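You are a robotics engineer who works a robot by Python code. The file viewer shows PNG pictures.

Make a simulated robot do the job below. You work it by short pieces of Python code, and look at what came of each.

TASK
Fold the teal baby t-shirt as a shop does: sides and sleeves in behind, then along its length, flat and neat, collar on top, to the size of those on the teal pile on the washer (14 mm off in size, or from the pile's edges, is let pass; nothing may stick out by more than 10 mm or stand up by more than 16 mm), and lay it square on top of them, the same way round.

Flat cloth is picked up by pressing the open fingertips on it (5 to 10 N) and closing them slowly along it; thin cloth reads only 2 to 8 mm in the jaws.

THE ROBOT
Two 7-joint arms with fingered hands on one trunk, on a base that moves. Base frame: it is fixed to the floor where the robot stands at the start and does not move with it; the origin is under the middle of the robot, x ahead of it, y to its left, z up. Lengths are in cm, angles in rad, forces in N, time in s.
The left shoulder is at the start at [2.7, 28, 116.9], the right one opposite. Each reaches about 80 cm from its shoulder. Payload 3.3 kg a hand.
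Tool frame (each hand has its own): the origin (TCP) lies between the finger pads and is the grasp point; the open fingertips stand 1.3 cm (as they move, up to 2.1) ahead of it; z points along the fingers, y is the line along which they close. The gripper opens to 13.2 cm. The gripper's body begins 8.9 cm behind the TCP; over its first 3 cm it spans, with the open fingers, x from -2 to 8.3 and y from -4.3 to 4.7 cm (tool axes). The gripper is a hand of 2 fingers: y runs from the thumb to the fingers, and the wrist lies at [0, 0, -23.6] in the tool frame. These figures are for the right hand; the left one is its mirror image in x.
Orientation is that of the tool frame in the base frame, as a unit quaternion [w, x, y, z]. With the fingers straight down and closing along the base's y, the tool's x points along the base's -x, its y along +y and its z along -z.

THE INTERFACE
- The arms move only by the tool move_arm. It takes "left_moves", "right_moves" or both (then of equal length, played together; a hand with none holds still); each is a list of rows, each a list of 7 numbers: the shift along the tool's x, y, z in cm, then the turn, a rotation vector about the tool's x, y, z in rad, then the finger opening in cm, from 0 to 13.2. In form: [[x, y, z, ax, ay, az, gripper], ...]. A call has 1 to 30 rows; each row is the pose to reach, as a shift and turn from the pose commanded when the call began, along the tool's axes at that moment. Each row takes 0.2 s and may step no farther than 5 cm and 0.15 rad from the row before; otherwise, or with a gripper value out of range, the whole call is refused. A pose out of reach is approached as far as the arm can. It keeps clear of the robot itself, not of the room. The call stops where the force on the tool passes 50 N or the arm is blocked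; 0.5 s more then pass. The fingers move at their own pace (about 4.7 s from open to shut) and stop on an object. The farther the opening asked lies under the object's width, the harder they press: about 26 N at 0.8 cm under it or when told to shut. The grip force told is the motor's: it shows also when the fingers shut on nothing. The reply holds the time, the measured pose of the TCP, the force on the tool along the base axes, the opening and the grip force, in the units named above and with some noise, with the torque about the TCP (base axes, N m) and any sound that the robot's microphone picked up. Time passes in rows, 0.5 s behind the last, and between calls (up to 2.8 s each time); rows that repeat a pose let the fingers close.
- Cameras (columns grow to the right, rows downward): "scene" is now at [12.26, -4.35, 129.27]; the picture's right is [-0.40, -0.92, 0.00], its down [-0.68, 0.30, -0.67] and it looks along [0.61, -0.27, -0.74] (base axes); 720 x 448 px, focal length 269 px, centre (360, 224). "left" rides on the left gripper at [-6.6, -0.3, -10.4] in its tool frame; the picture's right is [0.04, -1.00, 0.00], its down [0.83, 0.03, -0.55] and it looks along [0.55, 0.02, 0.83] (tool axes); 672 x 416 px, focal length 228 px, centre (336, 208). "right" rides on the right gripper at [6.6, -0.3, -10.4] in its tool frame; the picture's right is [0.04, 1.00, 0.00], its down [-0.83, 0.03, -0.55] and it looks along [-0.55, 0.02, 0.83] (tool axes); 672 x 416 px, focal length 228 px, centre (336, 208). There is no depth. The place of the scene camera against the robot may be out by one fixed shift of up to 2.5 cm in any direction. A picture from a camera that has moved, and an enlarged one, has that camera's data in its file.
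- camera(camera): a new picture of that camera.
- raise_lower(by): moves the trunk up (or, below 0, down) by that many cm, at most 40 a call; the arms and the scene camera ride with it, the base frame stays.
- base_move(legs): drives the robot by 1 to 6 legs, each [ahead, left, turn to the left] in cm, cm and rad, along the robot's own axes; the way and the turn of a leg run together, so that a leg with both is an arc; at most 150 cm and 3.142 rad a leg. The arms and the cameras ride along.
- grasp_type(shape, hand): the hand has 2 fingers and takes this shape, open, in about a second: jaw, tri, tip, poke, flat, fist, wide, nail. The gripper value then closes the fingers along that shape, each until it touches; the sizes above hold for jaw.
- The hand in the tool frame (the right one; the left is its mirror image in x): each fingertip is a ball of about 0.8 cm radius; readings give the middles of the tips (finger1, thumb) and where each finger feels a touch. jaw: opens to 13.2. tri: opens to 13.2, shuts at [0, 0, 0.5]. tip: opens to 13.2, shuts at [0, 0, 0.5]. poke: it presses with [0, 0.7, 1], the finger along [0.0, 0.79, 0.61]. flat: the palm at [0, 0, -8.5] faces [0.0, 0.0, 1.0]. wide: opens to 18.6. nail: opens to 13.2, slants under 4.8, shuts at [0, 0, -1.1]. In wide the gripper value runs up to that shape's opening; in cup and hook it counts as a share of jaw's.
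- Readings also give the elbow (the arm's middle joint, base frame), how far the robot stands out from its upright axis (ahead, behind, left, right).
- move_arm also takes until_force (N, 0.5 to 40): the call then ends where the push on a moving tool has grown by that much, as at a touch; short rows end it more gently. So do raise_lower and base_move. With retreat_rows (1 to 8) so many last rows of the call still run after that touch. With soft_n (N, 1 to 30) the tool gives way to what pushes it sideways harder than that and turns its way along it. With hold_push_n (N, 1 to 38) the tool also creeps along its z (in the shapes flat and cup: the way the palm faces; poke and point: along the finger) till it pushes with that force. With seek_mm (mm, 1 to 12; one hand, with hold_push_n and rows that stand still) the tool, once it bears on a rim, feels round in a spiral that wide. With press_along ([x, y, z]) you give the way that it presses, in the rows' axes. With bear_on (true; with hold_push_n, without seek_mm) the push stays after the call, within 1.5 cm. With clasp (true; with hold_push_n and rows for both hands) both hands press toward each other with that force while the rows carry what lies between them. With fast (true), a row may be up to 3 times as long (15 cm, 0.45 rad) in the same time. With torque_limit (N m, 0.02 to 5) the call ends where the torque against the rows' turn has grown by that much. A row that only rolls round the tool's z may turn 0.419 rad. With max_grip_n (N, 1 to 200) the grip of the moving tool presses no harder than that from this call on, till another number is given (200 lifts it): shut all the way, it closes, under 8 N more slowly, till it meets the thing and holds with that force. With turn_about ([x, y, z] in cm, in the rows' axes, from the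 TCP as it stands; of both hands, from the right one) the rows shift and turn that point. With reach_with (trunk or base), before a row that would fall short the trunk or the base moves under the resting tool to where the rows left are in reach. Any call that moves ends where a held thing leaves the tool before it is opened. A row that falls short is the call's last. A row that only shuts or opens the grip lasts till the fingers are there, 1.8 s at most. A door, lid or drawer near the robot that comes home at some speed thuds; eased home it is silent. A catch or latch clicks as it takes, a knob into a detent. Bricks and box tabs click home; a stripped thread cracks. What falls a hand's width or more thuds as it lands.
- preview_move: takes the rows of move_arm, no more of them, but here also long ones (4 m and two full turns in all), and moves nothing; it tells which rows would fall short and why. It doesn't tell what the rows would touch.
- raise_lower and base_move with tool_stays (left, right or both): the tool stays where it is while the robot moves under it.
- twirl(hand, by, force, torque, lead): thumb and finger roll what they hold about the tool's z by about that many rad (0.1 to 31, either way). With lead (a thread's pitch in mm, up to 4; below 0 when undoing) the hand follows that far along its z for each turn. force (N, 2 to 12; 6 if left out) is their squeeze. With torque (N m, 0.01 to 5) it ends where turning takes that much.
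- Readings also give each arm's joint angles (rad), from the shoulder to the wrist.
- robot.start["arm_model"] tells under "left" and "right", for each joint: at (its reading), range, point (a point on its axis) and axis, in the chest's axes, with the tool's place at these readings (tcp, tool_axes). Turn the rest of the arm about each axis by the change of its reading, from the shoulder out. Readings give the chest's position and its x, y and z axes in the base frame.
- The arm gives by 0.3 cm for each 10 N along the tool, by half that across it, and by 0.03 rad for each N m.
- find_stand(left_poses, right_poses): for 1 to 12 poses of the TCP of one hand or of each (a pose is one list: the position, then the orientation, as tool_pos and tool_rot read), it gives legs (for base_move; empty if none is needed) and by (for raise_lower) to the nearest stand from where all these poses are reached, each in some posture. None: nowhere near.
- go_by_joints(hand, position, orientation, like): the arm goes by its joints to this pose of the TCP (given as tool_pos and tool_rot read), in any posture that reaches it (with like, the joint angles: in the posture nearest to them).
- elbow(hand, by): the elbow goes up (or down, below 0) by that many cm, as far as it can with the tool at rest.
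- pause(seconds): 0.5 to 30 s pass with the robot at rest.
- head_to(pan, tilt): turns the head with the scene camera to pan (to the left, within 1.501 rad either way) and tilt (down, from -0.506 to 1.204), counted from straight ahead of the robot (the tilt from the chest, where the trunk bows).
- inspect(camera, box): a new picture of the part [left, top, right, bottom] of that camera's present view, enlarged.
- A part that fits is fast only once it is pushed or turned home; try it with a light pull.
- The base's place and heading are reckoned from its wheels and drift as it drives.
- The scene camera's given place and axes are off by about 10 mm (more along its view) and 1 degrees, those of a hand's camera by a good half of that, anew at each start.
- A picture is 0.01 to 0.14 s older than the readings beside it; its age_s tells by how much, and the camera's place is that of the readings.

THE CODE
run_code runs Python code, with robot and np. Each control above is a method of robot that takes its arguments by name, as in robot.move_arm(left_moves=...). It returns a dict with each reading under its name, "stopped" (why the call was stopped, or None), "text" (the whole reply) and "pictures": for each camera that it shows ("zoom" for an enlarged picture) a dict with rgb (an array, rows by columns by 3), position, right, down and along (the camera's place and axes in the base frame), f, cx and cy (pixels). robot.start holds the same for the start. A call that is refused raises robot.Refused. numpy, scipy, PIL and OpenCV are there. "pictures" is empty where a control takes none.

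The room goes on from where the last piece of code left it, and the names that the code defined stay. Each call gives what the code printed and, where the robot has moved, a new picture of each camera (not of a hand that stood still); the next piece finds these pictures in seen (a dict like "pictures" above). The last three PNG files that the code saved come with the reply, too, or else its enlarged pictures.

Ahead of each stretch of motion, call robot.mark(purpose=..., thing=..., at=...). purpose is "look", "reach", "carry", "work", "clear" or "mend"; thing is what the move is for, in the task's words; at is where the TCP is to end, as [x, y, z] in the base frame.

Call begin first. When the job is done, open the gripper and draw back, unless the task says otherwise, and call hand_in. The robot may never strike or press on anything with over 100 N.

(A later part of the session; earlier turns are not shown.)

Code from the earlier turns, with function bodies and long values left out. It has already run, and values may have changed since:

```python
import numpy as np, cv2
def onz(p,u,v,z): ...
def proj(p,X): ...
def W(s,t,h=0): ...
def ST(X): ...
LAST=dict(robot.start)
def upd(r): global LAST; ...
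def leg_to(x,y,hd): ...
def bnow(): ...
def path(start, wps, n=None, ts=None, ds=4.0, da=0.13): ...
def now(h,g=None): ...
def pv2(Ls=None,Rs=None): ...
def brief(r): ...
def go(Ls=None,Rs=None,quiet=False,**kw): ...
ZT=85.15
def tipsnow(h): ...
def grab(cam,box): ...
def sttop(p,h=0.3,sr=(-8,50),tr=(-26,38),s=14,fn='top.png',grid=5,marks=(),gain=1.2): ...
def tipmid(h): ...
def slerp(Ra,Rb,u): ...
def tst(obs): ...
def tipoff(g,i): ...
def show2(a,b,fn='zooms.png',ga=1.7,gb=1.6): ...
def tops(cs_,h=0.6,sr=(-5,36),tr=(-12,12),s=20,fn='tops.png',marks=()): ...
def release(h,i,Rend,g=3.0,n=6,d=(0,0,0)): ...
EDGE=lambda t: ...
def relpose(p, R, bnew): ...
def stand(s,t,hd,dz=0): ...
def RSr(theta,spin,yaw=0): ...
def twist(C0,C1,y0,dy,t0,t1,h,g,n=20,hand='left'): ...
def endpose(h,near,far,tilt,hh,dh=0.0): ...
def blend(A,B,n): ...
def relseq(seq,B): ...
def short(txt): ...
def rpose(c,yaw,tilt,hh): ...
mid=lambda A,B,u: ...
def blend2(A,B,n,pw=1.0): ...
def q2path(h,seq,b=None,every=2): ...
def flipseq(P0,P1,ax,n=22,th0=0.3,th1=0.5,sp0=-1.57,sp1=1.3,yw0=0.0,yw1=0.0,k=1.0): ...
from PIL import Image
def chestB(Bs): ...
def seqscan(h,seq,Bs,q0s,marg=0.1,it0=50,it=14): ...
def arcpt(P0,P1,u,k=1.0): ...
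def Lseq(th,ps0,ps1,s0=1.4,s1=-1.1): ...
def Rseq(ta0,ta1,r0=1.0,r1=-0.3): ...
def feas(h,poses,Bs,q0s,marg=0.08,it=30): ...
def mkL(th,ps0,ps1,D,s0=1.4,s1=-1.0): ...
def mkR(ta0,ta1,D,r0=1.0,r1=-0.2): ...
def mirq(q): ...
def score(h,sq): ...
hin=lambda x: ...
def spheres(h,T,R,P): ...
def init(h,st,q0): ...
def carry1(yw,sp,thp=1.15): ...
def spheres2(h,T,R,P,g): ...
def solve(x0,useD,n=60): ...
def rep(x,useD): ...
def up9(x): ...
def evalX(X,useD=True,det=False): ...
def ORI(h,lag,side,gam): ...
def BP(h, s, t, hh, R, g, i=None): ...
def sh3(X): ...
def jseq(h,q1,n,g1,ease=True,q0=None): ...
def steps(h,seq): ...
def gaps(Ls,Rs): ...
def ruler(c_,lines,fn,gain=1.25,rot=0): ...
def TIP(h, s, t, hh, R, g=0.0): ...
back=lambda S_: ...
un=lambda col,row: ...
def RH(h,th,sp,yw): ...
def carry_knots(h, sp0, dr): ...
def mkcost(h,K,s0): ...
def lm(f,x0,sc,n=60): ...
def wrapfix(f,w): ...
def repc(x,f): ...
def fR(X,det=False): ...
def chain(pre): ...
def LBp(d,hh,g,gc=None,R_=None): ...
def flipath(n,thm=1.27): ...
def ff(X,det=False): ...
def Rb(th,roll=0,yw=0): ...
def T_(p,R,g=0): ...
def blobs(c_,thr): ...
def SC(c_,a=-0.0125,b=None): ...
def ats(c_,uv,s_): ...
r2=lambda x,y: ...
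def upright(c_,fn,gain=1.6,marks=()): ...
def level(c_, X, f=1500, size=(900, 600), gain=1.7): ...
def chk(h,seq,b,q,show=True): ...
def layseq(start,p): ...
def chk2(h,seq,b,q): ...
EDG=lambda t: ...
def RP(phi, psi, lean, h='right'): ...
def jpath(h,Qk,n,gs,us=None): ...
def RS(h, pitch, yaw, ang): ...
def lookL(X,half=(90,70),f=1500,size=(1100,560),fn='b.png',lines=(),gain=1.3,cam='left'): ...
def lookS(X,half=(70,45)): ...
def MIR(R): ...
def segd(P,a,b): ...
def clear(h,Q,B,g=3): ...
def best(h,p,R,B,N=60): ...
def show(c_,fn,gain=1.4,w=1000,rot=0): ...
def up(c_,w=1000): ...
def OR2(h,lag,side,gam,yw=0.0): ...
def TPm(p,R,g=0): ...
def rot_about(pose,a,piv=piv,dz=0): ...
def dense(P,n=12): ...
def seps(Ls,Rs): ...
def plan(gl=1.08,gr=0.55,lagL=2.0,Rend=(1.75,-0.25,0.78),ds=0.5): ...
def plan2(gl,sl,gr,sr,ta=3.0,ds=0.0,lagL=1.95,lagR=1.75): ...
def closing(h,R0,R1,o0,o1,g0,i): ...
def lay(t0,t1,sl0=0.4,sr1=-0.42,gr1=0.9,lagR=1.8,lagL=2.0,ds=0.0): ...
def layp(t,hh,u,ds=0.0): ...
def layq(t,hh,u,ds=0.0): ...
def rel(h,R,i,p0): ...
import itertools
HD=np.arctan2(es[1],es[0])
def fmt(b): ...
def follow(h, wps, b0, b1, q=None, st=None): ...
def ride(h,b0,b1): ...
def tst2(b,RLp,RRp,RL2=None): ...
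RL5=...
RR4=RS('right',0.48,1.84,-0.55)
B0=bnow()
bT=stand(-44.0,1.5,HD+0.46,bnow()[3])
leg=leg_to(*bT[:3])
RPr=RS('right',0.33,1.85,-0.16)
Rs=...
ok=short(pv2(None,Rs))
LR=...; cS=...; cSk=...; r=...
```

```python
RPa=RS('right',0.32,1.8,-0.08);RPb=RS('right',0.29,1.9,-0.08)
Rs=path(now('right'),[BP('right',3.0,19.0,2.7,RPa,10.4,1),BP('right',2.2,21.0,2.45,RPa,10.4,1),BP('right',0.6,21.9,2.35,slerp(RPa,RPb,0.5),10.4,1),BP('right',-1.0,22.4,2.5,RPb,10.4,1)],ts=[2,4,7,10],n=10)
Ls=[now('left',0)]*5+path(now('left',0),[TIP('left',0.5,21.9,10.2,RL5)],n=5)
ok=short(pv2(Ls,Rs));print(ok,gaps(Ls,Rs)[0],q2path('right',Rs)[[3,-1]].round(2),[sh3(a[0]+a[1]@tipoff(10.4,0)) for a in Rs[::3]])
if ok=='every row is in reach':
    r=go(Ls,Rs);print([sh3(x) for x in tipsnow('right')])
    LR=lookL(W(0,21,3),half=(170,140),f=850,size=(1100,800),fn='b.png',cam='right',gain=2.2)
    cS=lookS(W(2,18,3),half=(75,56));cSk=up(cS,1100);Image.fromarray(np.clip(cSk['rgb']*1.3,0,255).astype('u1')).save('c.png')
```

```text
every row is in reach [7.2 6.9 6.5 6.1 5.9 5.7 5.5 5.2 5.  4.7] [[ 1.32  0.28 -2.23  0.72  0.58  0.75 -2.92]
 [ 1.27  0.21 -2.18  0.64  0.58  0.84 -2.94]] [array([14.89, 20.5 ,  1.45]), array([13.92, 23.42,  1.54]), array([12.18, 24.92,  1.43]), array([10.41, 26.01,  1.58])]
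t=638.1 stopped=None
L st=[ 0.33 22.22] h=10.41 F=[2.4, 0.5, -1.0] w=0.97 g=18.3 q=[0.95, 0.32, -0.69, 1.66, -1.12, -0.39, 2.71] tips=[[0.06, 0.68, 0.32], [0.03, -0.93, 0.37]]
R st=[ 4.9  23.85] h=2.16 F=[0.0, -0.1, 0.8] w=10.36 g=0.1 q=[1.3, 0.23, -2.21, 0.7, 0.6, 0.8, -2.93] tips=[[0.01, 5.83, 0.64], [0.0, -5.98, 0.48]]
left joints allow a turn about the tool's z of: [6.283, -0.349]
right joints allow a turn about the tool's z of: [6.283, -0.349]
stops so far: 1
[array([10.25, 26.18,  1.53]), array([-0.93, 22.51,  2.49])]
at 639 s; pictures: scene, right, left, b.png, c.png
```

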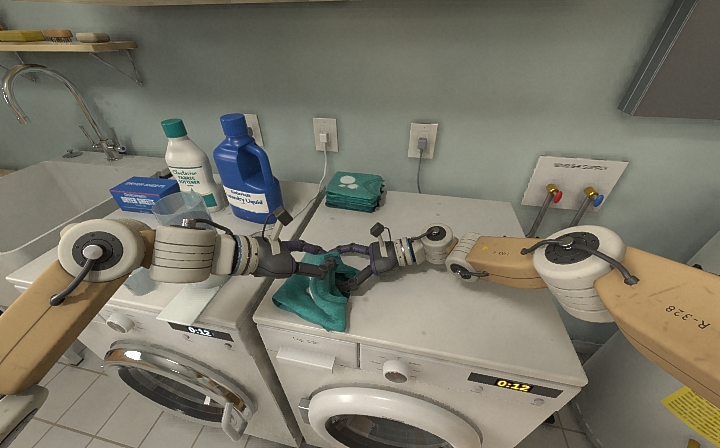

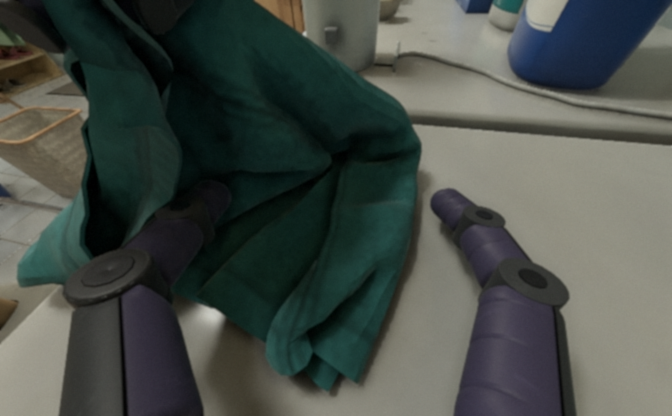

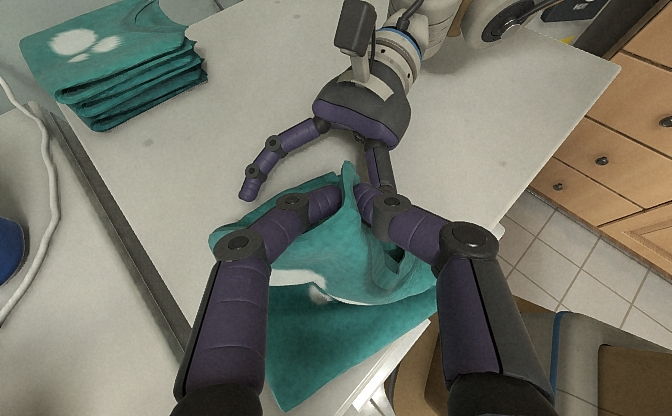

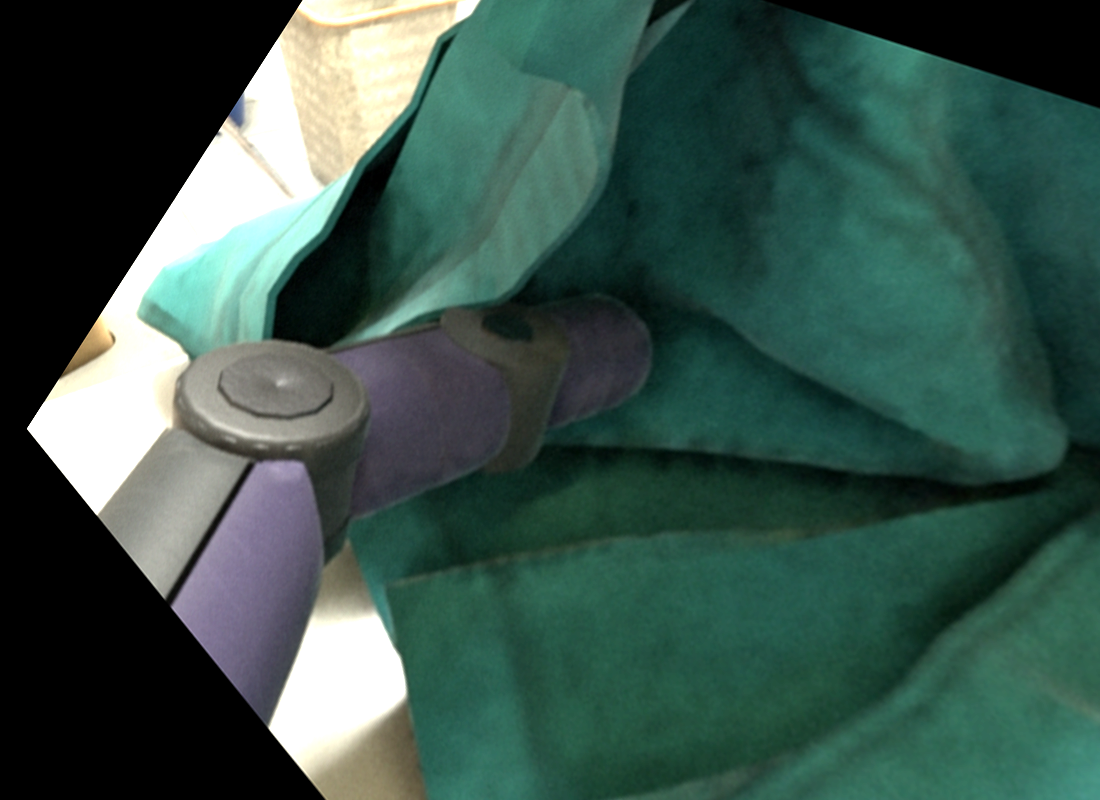

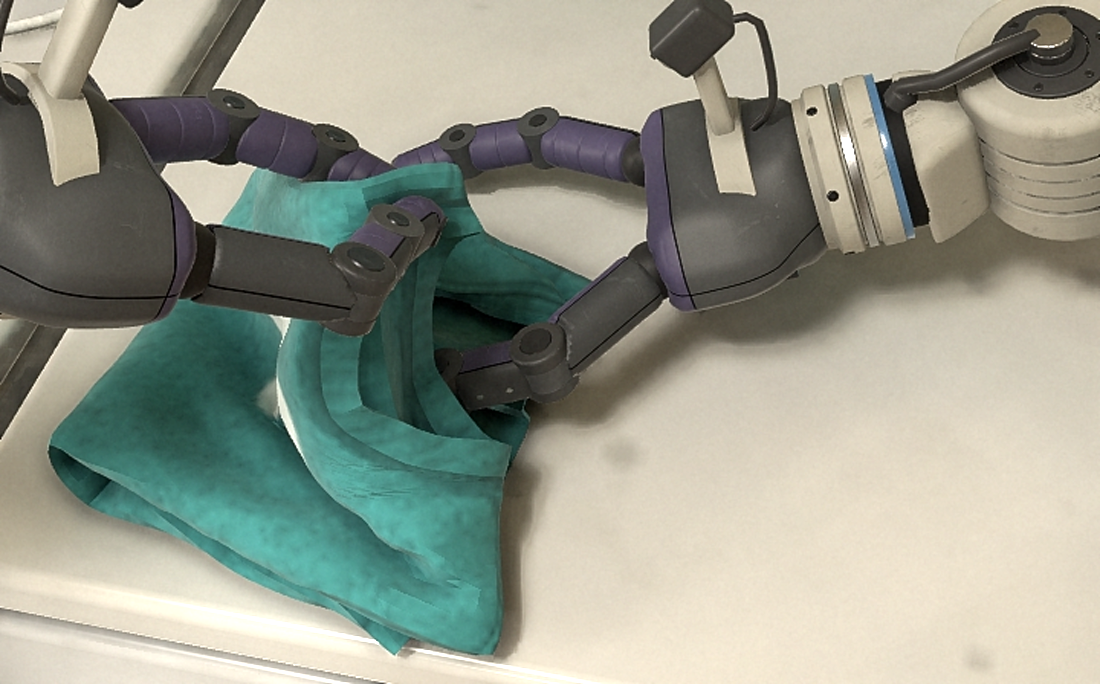

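```python
Ls=path(now('left',0),[TIP('left',-1.4,22.8,8.5,RL5)],n=4)
Rs=[now('right',10.4)]*4+path(now('right',10.4),[BP('right',0.8,21.8,2.45,RPb,10.4,1),BP('right',2.6,19.8,2.75,RPa,10.4,1),BP('right',5.0,15.5,3.0,RPa,10.4,1),BP('right',8.5,11.5,3.4,RS('right',0.36,1.75,-0.12),8,1)],n=9)
Ls=Ls+[Ls[-1]]*9
ok=short(pv2(Ls,Rs));print(ok,gaps(Ls,Rs)[0],q2path('left',Ls)[-1].round(2),q2path('right',Rs)[[6,-1]].round(2),steps('right',Rs))
if ok=='every row is in reach':
    r=go(Ls,Rs);print([sh3(x) for x in tipsnow('right')])
    LR=lookL(W(0,21,3),half=(140,110),f=1400,size=(1100,800),fn='b.png',cam='right',gain=2.2)
    cS=lookS(W(0,20,3),half=(75,56));cSk=up(cS,1100);Image.fromarray(np.clip(cSk['rgb']*1.3,0,255).astype('u1')).save('c.png')
```

```text
every row is in reach [ 4.4  4.2  4.   3.8  4.5  5.   5.7  6.7  7.8  9.1 10.6 12.2 13.8] [ 0.87  0.38 -0.68  1.72 -1.08 -0.38  2.67] [[ 1.33  0.3  -2.28  0.71  0.66  0.75 -2.86]
 [ 1.36  0.5  -2.3   0.75  0.7   0.85 -2.81]] (np.float64(1.78), np.float64(0.054))
t=641.9 stopped=None
L st=[-1.55 23.05] h=8.74 F=[2.4, 1.0, -1.4] w=0.97 g=18.0 q=[0.87, 0.39, -0.67, 1.74, -1.09, -0.38, 2.68] tips=[[0.06, 0.68, 0.32], [0.03, -0.93, 0.37]]
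R st=[13.4 11.6] h=3.01 F=[-0.3, 0.2, 0.8] w=8.38 g=0.0 q=[1.38, 0.49, -2.38, 0.73, 0.81, 0.82, -2.72] tips=[[0.01, 4.87, 0.44], [-0.08, -4.98, 0.48]]
left joints allow a turn about the tool's z of: [6.109, -0.349]
right joints allow a turn about the tool's z of: [6.283, -0.524]
stops so far: 1
[array([18.12, 12.69,  2.32]), array([ 8.42, 11.32,  3.32])]
at 643 s; pictures: scene, right, left, b.png, c.png
```

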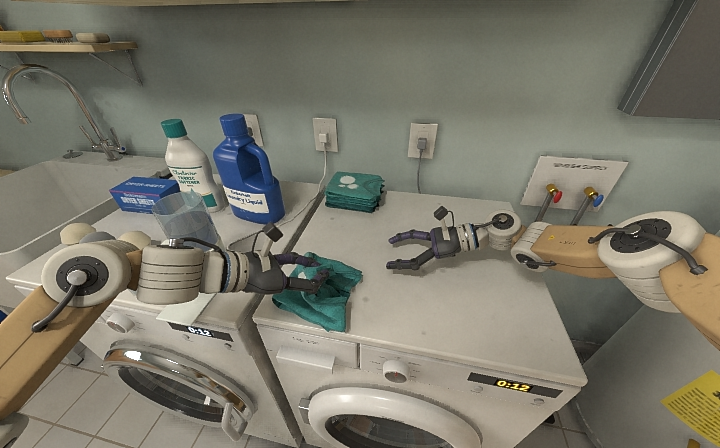

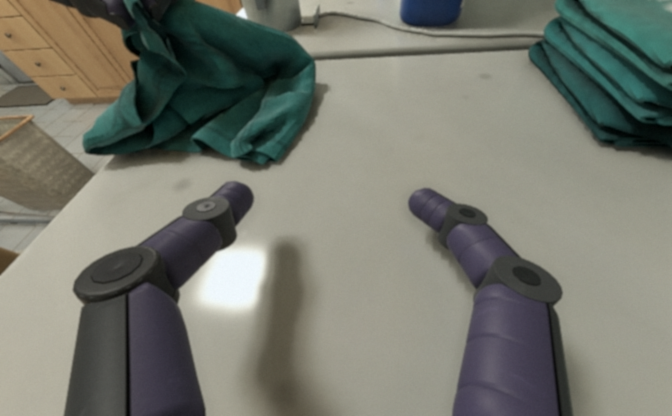

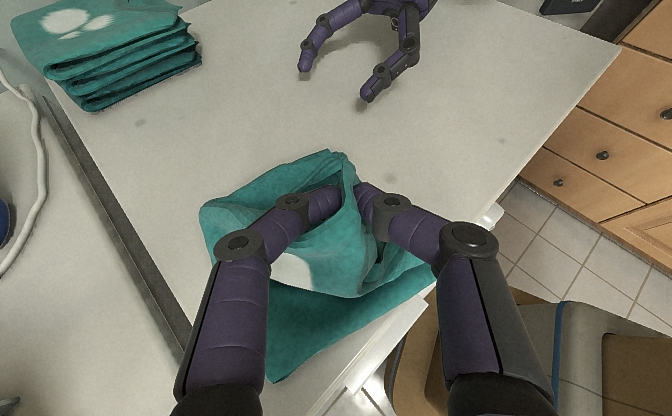

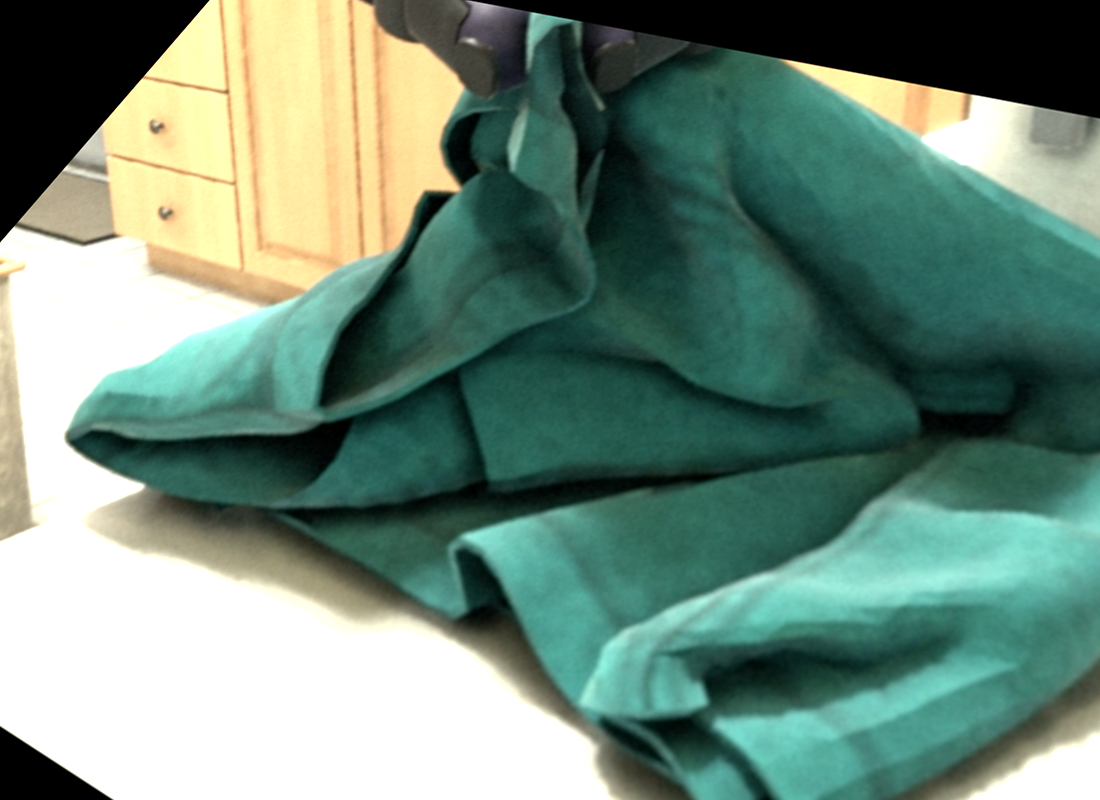

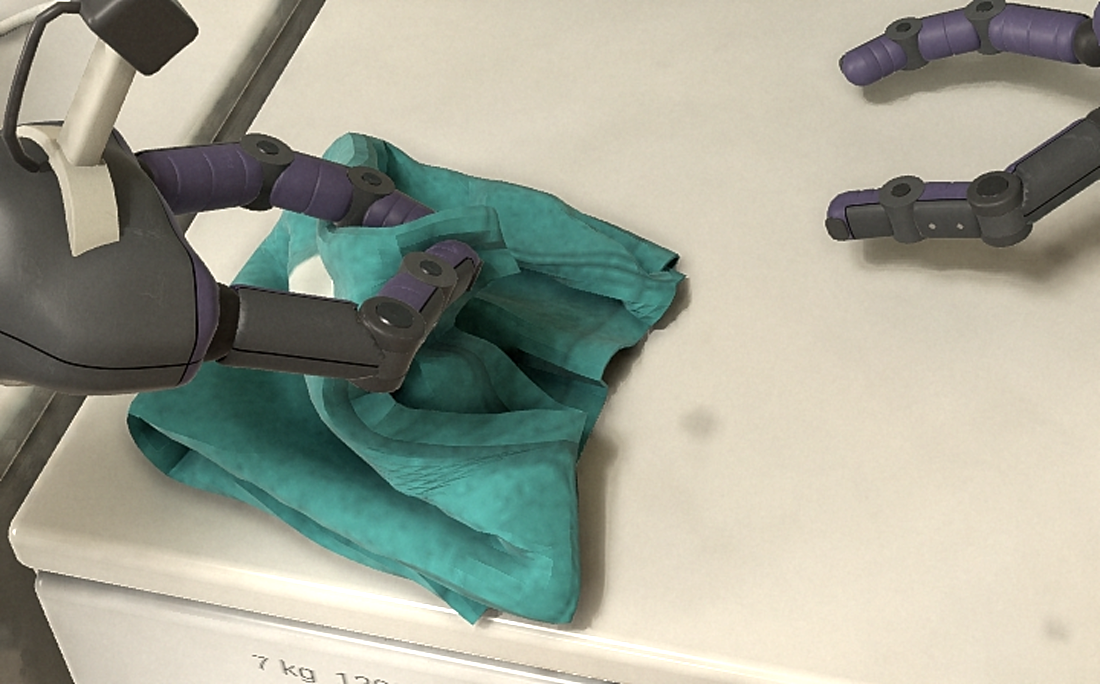

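```python
LL=lookL(W(5,22,1),half=(110,80),f=1900,size=(1000,750),fn='a.png',gain=1.6)
LR=lookL(W(5,21,1),half=(80,70),f=2000,size=(1000,750),fn='b.png',cam='right',gain=1.7)
sttop(cS,h=0.6,sr=(-11,12),tr=(12,36),s=42,fn='c.png',grid=1,gain=1.3)
print(sh3(LL['position']),sh3(LR['position']),sh3(cS['position']))
print('left balls in scene',[proj(cSk,x).round() for x in tipsnow('left')],'right',[proj(cSk,x).round() for x in tipsnow('right')])
```

```text
[-5.84 26.6  19.77] [15.27  4.99 12.22] [-33.33   5.17  46.42]
left balls in scene [array([433., 228.]), array([459., 258.])] right [array([875.,  61.]), array([861., 215.])]
at 646 s; pictures: a.png, b.png, c.png
```

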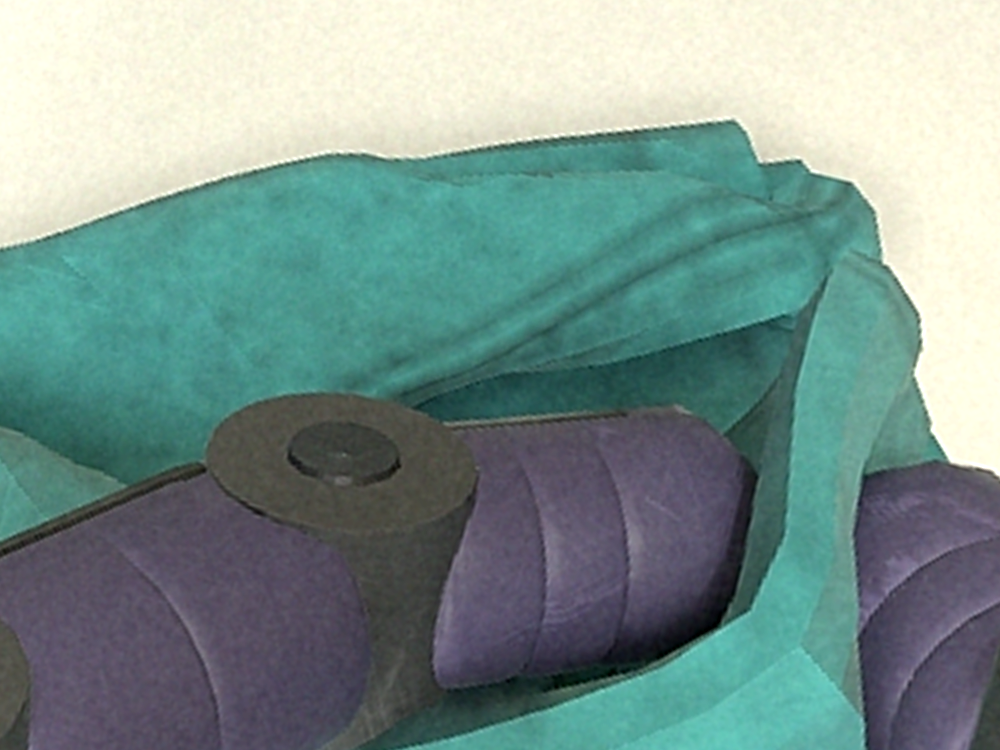

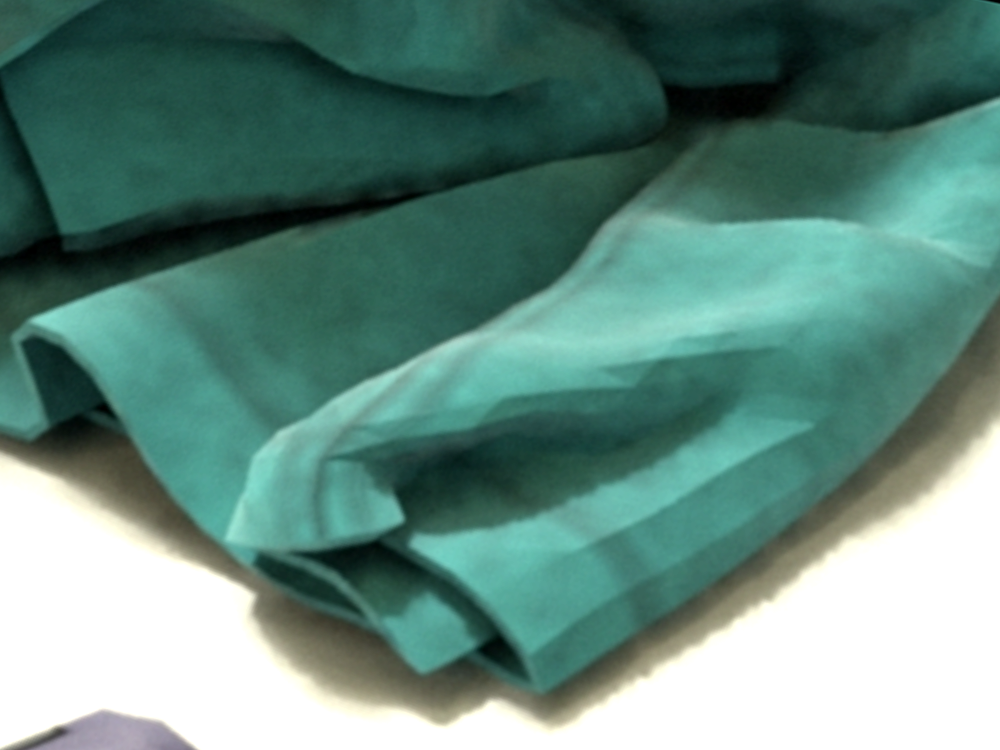

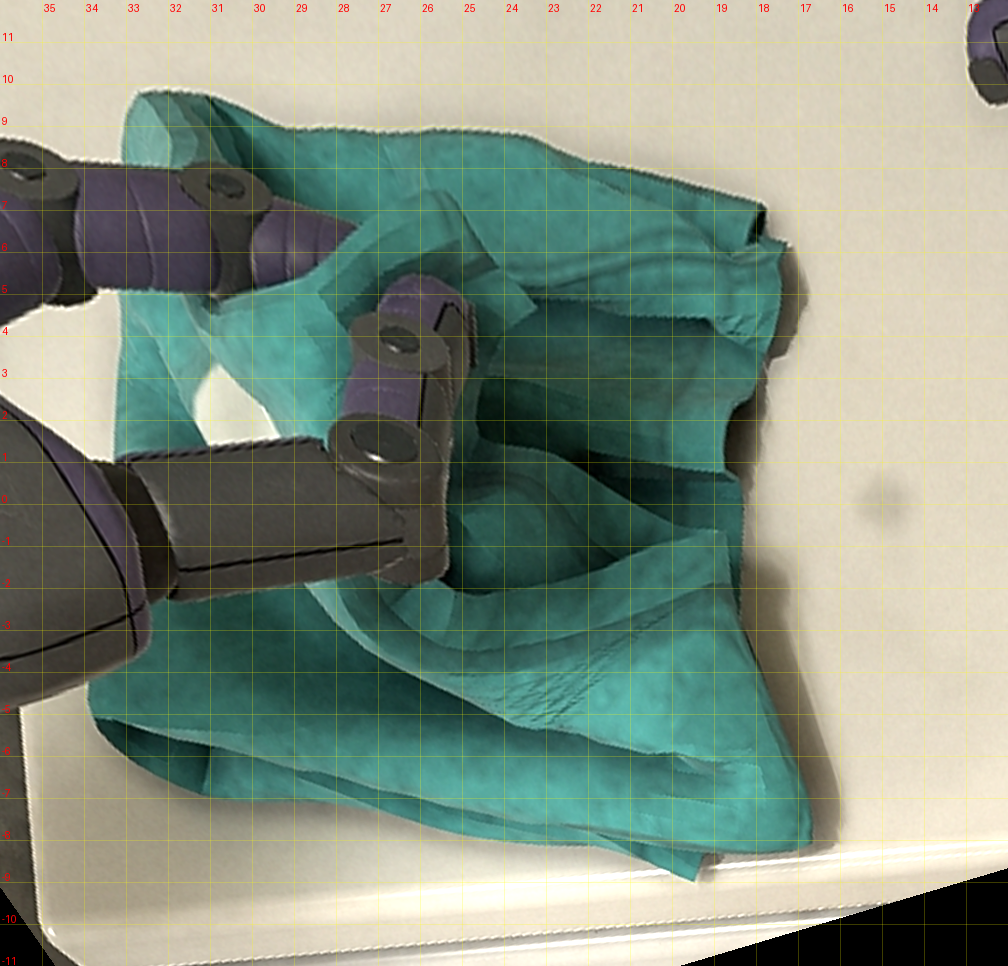

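```python
for n,a,b in [('fold corner',(736,120),(541,693)),('low corner',(800,160),(422,673)),('crest corner',(853,183),(404,522)),('inner corner',(880,250),(228,541)),('seam mid',(660,245),(400,385)),('seam far',(430,345),(600,255))]:
    print(n,tst([(LL,*a),(LR,*b)]))
RRh=RS('right',0.5,1.68,-0.15)
Rs=path(now('right'),[T_((7.0,14.5,3.2),RRh,3.5),T_((5.2,18.0,2.9),RRh,2.4),T_((4.9,20.3,2.6),RRh,2.3)],ts=[7,10,12],n=12)
ok=short(pv2(None,Rs));print(ok,gaps([now('left',0)]*12,Rs)[0],q2path('right',Rs)[-1].round(2))
```

```text
fold corner (array([ 7.82, 17.38,  0.29]), array([0.04, 0.04]))
low corner (array([ 6.81, 16.95,  0.39]), array([0.06, 0.06]))
crest corner (array([ 5.89, 17.29,  1.45]), array([0.35, 0.35]))
inner corner (array([ 4.68, 16.97,  1.07]), array([0.17, 0.17]))
seam mid (array([ 5.15, 19.54,  1.77]), array([0.38, 0.38]))
seam far (array([ 5.22, 22.76,  1.79]), array([0., 0.]))
every row is in reach [13.1 12.5 11.8 11.1 10.5  9.8  9.2  8.3  7.3  6.5  5.9  5.1] [ 1.67  0.4  -2.48  1.38  0.4   0.26 -2.89]
at 649 s; pictures: scene
```

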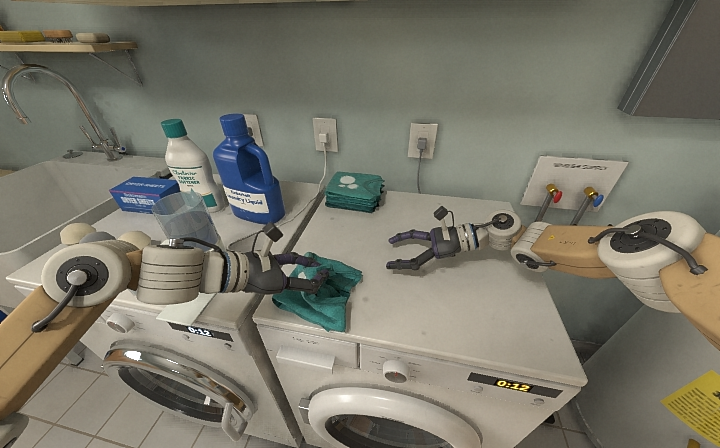

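```python
Rs=path(now('right'),[T_((7.2,14.5,3.3),RRh,3.5),T_((5.7,18.0,3.0),RRh,2.4),T_((5.4,19.8,2.4),RRh,2.4),T_((5.4,20.0,1.6),RRh,2.4)],ts=[7,10,12,14],n=14)
robot.mark(purpose='mend',thing='teal baby t-shirt (far hem flap)',at=[float(x) for x in Rs[-1][0]])
r=go(None,Rs);print([sh3(x) for x in tipsnow('right')])
cR=grab('right',[190,60,500,310]);Image.fromarray(np.clip(up(cR,1000)['rgb']*2.0,0,255).astype('u1')).save('b.png')
LL=lookL(W(5.5,20,1),half=(110,80),f=1900,size=(1000,750),fn='a.png',gain=1.6)
```

```text
t=652.8 stopped=None
L st=[-1.57 23.07] h=8.74 F=[2.5, 0.9, -0.9] w=0.97 g=17.8 q=[0.86, 0.39, -0.67, 1.74, -1.08, -0.38, 2.67] tips=[[0.06, 0.68, 0.32], [0.03, -0.93, 0.37]]
R st=[ 5.5  19.71] h=1.80 F=[-0.1, -0.1, 0.9] w=2.36 g=0.0 q=[1.61, 0.44, -2.38, 1.36, 0.31, 0.28, -2.96] tips=[[0.01, 1.96, 0.52], [0.08, -2.15, 0.47]]
right joints allow a turn about the tool's z of: [6.283, -0.175]
stops so far: 1
[array([ 7.4 , 20.23,  1.3 ]), array([ 3.34, 20.09,  1.93])]
at 653 s; pictures: scene, right, b.png, a.png
```

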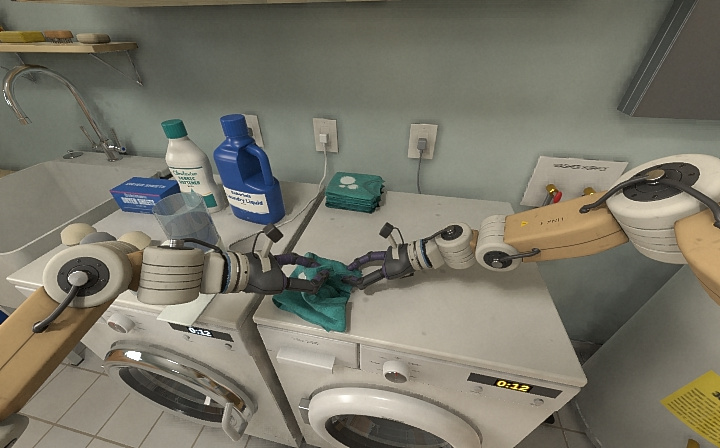

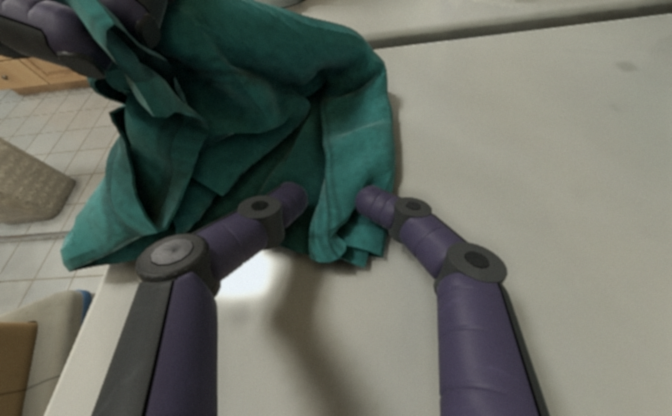

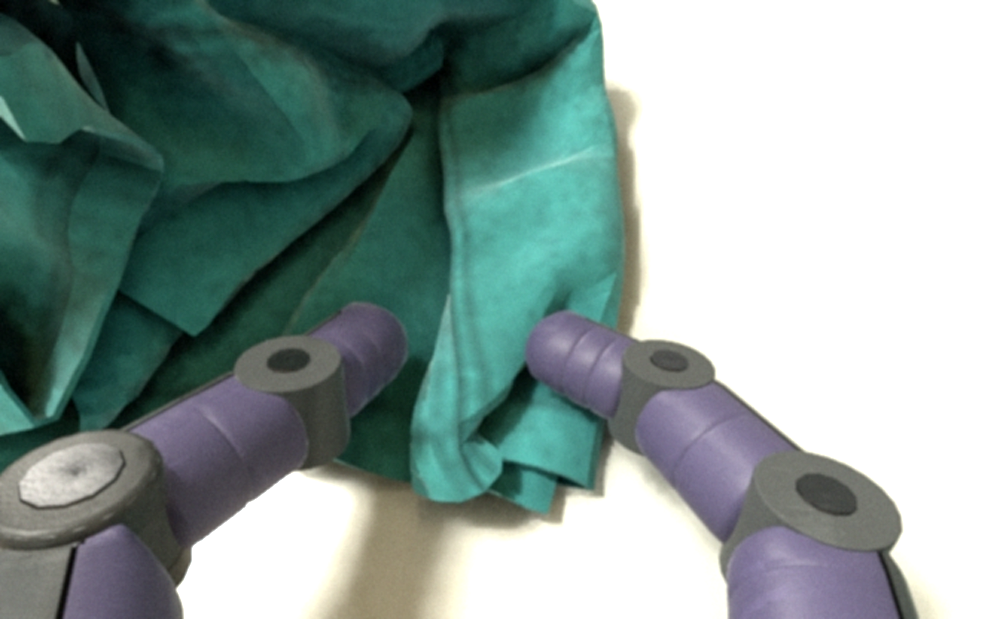

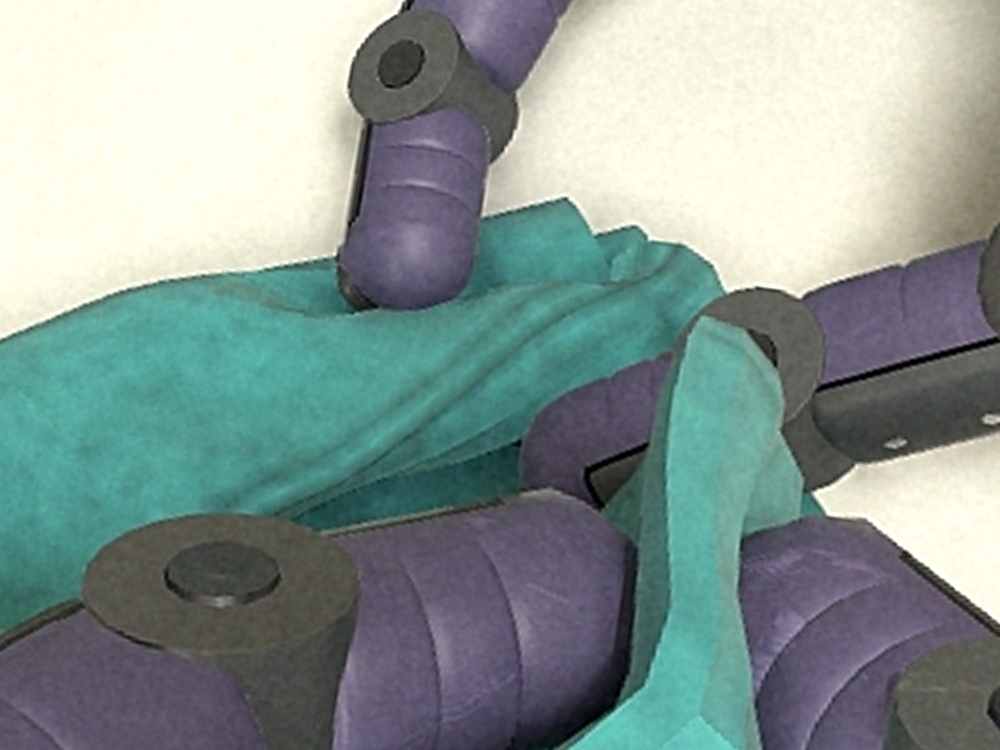

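```python
RRh2=RS('right',0.5,1.66,-0.1)
Rs=[BP('right',s_,20.2,h_,RRh2,g_,0) for s_,h_,g_ in ((7.3,1.25,2.0),(7.15,1.25,1.65),(7.0,1.25,1.25))]
Rs+=[BP('right',s_,20.2,h_,RRh2,g_,0)[:2]+(0,) for s_,h_,g_ in ((6.8,1.3,0.8),(6.7,1.35,0.45),(6.65,1.4,0.25),(6.65,1.45,0.2),(6.65,1.45,0.2),(6.65,1.45,0.2))]
r=go(None,Rs,max_grip_n=18);print([sh3(x) for x in tipsnow('right')])
ft=LAST['right_fingertips'];sep=ft[0][1]-ft[1][1];print(sep)
cR=grab('right',[190,60,500,310]);Image.fromarray(np.clip(up(cR,1000)['rgb']*2.0,0,255).astype('u1')).save('a.png')
if sep>1.53 and r['right_gripper_force']>12:
    Rs=path(now('right',0),[TIP('right',6.8,20.0,2.9,RRh),TIP('right',8.6,20.2,3.9,RRh),TIP('right',9.8,20.3,3.7,RRh)],n=7)
    ok=short(pv2(None,Rs));print(ok)
    if ok=='every row is in reach':
        r=go(None,Rs)
        cR=grab('right',[150,50,500,340]);Image.fromarray(np.clip(up(cR,1000)['rgb']*1.8,0,255).astype('u1')).save('b.png')
        cS=lookS(W(0,20,3),half=(75,56));sttop(cS,h=0.6,sr=(-11,14),tr=(12,36),s=38,fn='c.png',grid=1,gain=1.3)
```

```text
t=658.3 stopped=None
L st=[-1.57 23.07] h=8.75 F=[2.4, 0.9, -1.0] w=0.97 g=18.1 q=[0.86, 0.39, -0.67, 1.74, -1.08, -0.38, 2.67] tips=[[0.06, 0.68, 0.32], [0.03, -0.93, 0.37]]
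R st=[ 5.76 19.72] h=1.77 F=[-0.2, 0.1, 0.9] w=0.97 g=17.4 q=[1.62, 0.44, -2.39, 1.37, 0.32, 0.26, -3.0] tips=[[-0.03, 0.64, 0.1], [0.0, -0.91, 0.29]]
left_mean force: [2.43, 0.89, -0.98]
right_mean force: [-0.16, 0.01, 0.87]
right joints allow a turn about the tool's z of: [6.283, 0.0]
stops so far: 1
[array([ 6.39, 19.82,  1.64]), array([ 4.84, 19.93,  1.71])]
1.55
every row is in reach
t=660.6 stopped=None
L st=[-1.57 23.06] h=8.75 F=[2.4, 0.9, -1.0] w=0.97 g=18.1 q=[0.86, 0.39, -0.67, 1.74, -1.08, -0.38, 2.68] tips=[[0.06, 0.68, 0.32], [0.03, -0.93, 0.37]]
R st=[10.   20.18] h=3.86 F=[-0.1, 0.1, 0.8] w=0.95 g=17.9 q=[1.6, 0.4, -2.34, 1.14, 0.3, 0.47, -2.91] tips=[[-0.03, 0.64, 0.1], [0.0, -0.91, 0.29]]
right joints allow a turn about the tool's z of: [6.283, -0.175]
stops so far: 1
at 661 s; pictures: scene, right, a.png, b.png, c.png
```

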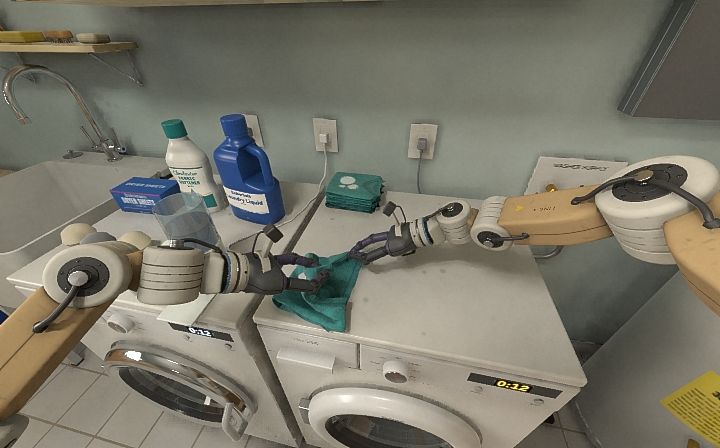

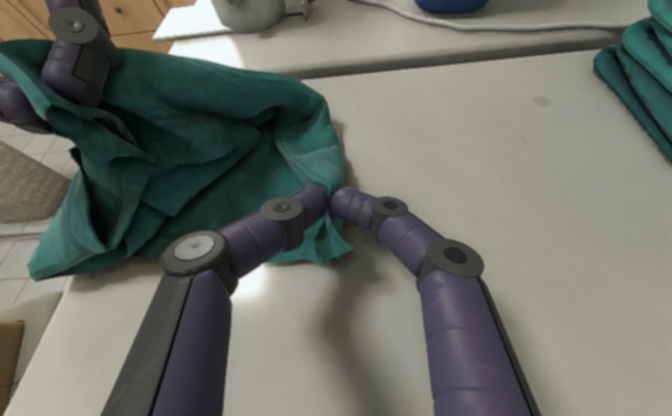

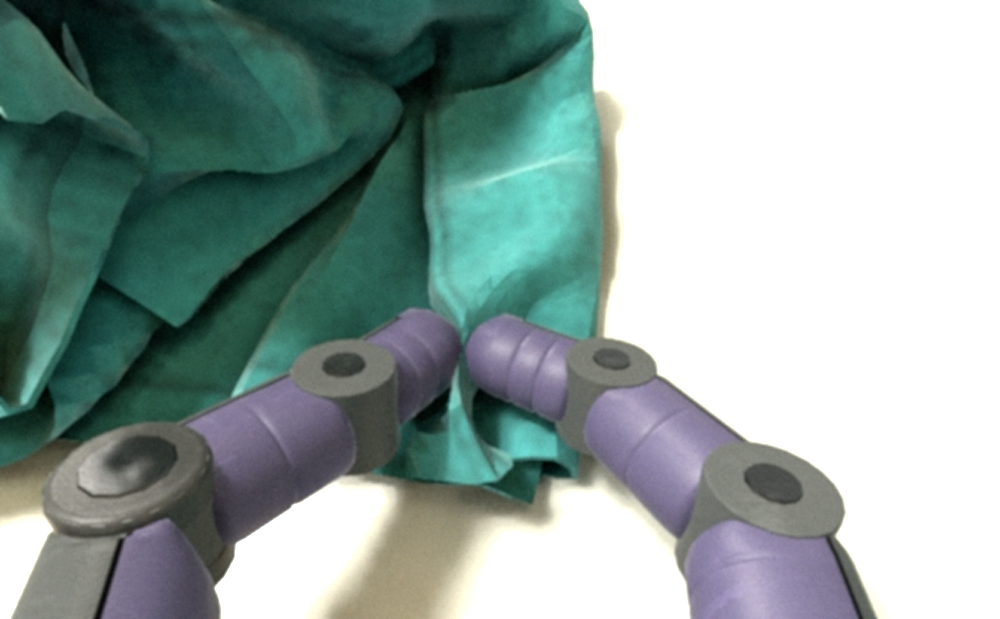

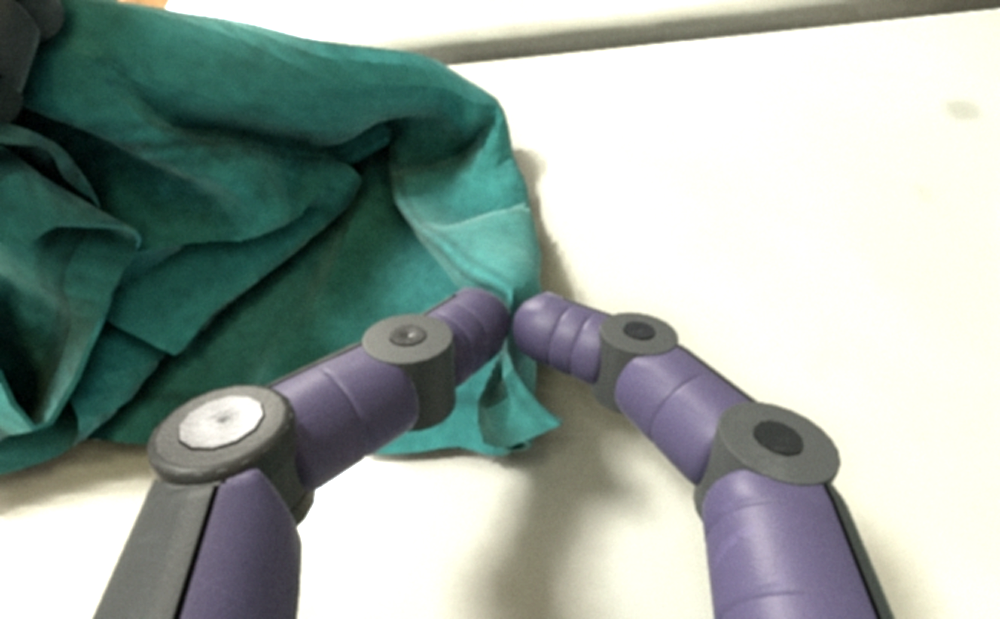

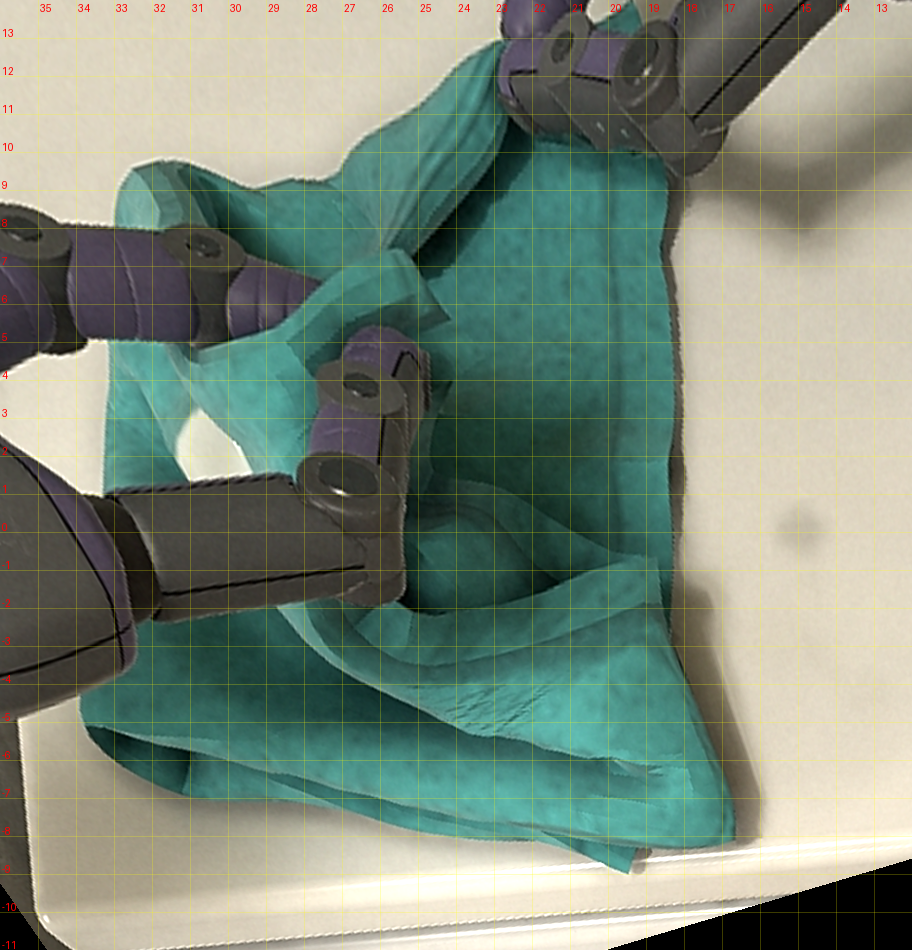

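```python
RRi=RS('right',0.5,1.7,-0.16)
Rs=path(now('right',0),[TIP('right',8.3,20.7,5.1,RRh),TIP('right',6.0,20.8,5.2,RRh),TIP('right',4.0,20.4,3.9,RRi),TIP('right',2.9,20.1,2.4,RRi)],n=11)
ok=short(pv2(None,Rs));print(ok,gaps([now('left',0)]*11,Rs)[0])
assert ok=='every row is in reach'
robot.mark(purpose='mend',thing='teal baby t-shirt (far hem flap)',at=[float(x) for x in Rs[-1][0]])
r=go(None,Rs)
cR=grab('right',[150,20,560,320]);sttop(cR,h=0.8,sr=(-4,12),tr=(14,34),s=50,fn='a.png',grid=1,gain=1.7)
Image.fromarray(np.clip(up(cR,1000)['rgb']*1.8,0,255).astype('u1')).save('b.png')
cS=lookS(W(0,20,3),half=(75,56));sttop(cS,h=0.6,sr=(-11,14),tr=(12,36),s=38,fn='c.png',grid=1,gain=1.3)
```

```text
every row is in reach [8.  7.4 6.8 6.1 5.5 4.9 4.6 4.4 4.4 4.6 4.9]
t=666.5 stopped=None
L st=[-1.57 23.07] h=8.75 F=[2.3, 0.9, -1.0] w=0.97 g=18.9 q=[0.86, 0.39, -0.67, 1.74, -1.08, -0.38, 2.67] tips=[[0.06, 0.68, 0.32], [0.03, -0.93, 0.37]]
R st=[ 2.99 19.93] h=2.42 F=[0.0, 0.1, 1.0] w=0.95 g=18.4 q=[1.64, 0.45, -2.38, 1.47, 0.29, 0.22, -2.98] tips=[[-0.03, 0.64, 0.1], [0.0, -0.91, 0.29]]
right joints allow a turn about the tool's z of: [6.283, 0.0]
stops so far: 1
at 667 s; pictures: scene, right, a.png, b.png, c.png
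```

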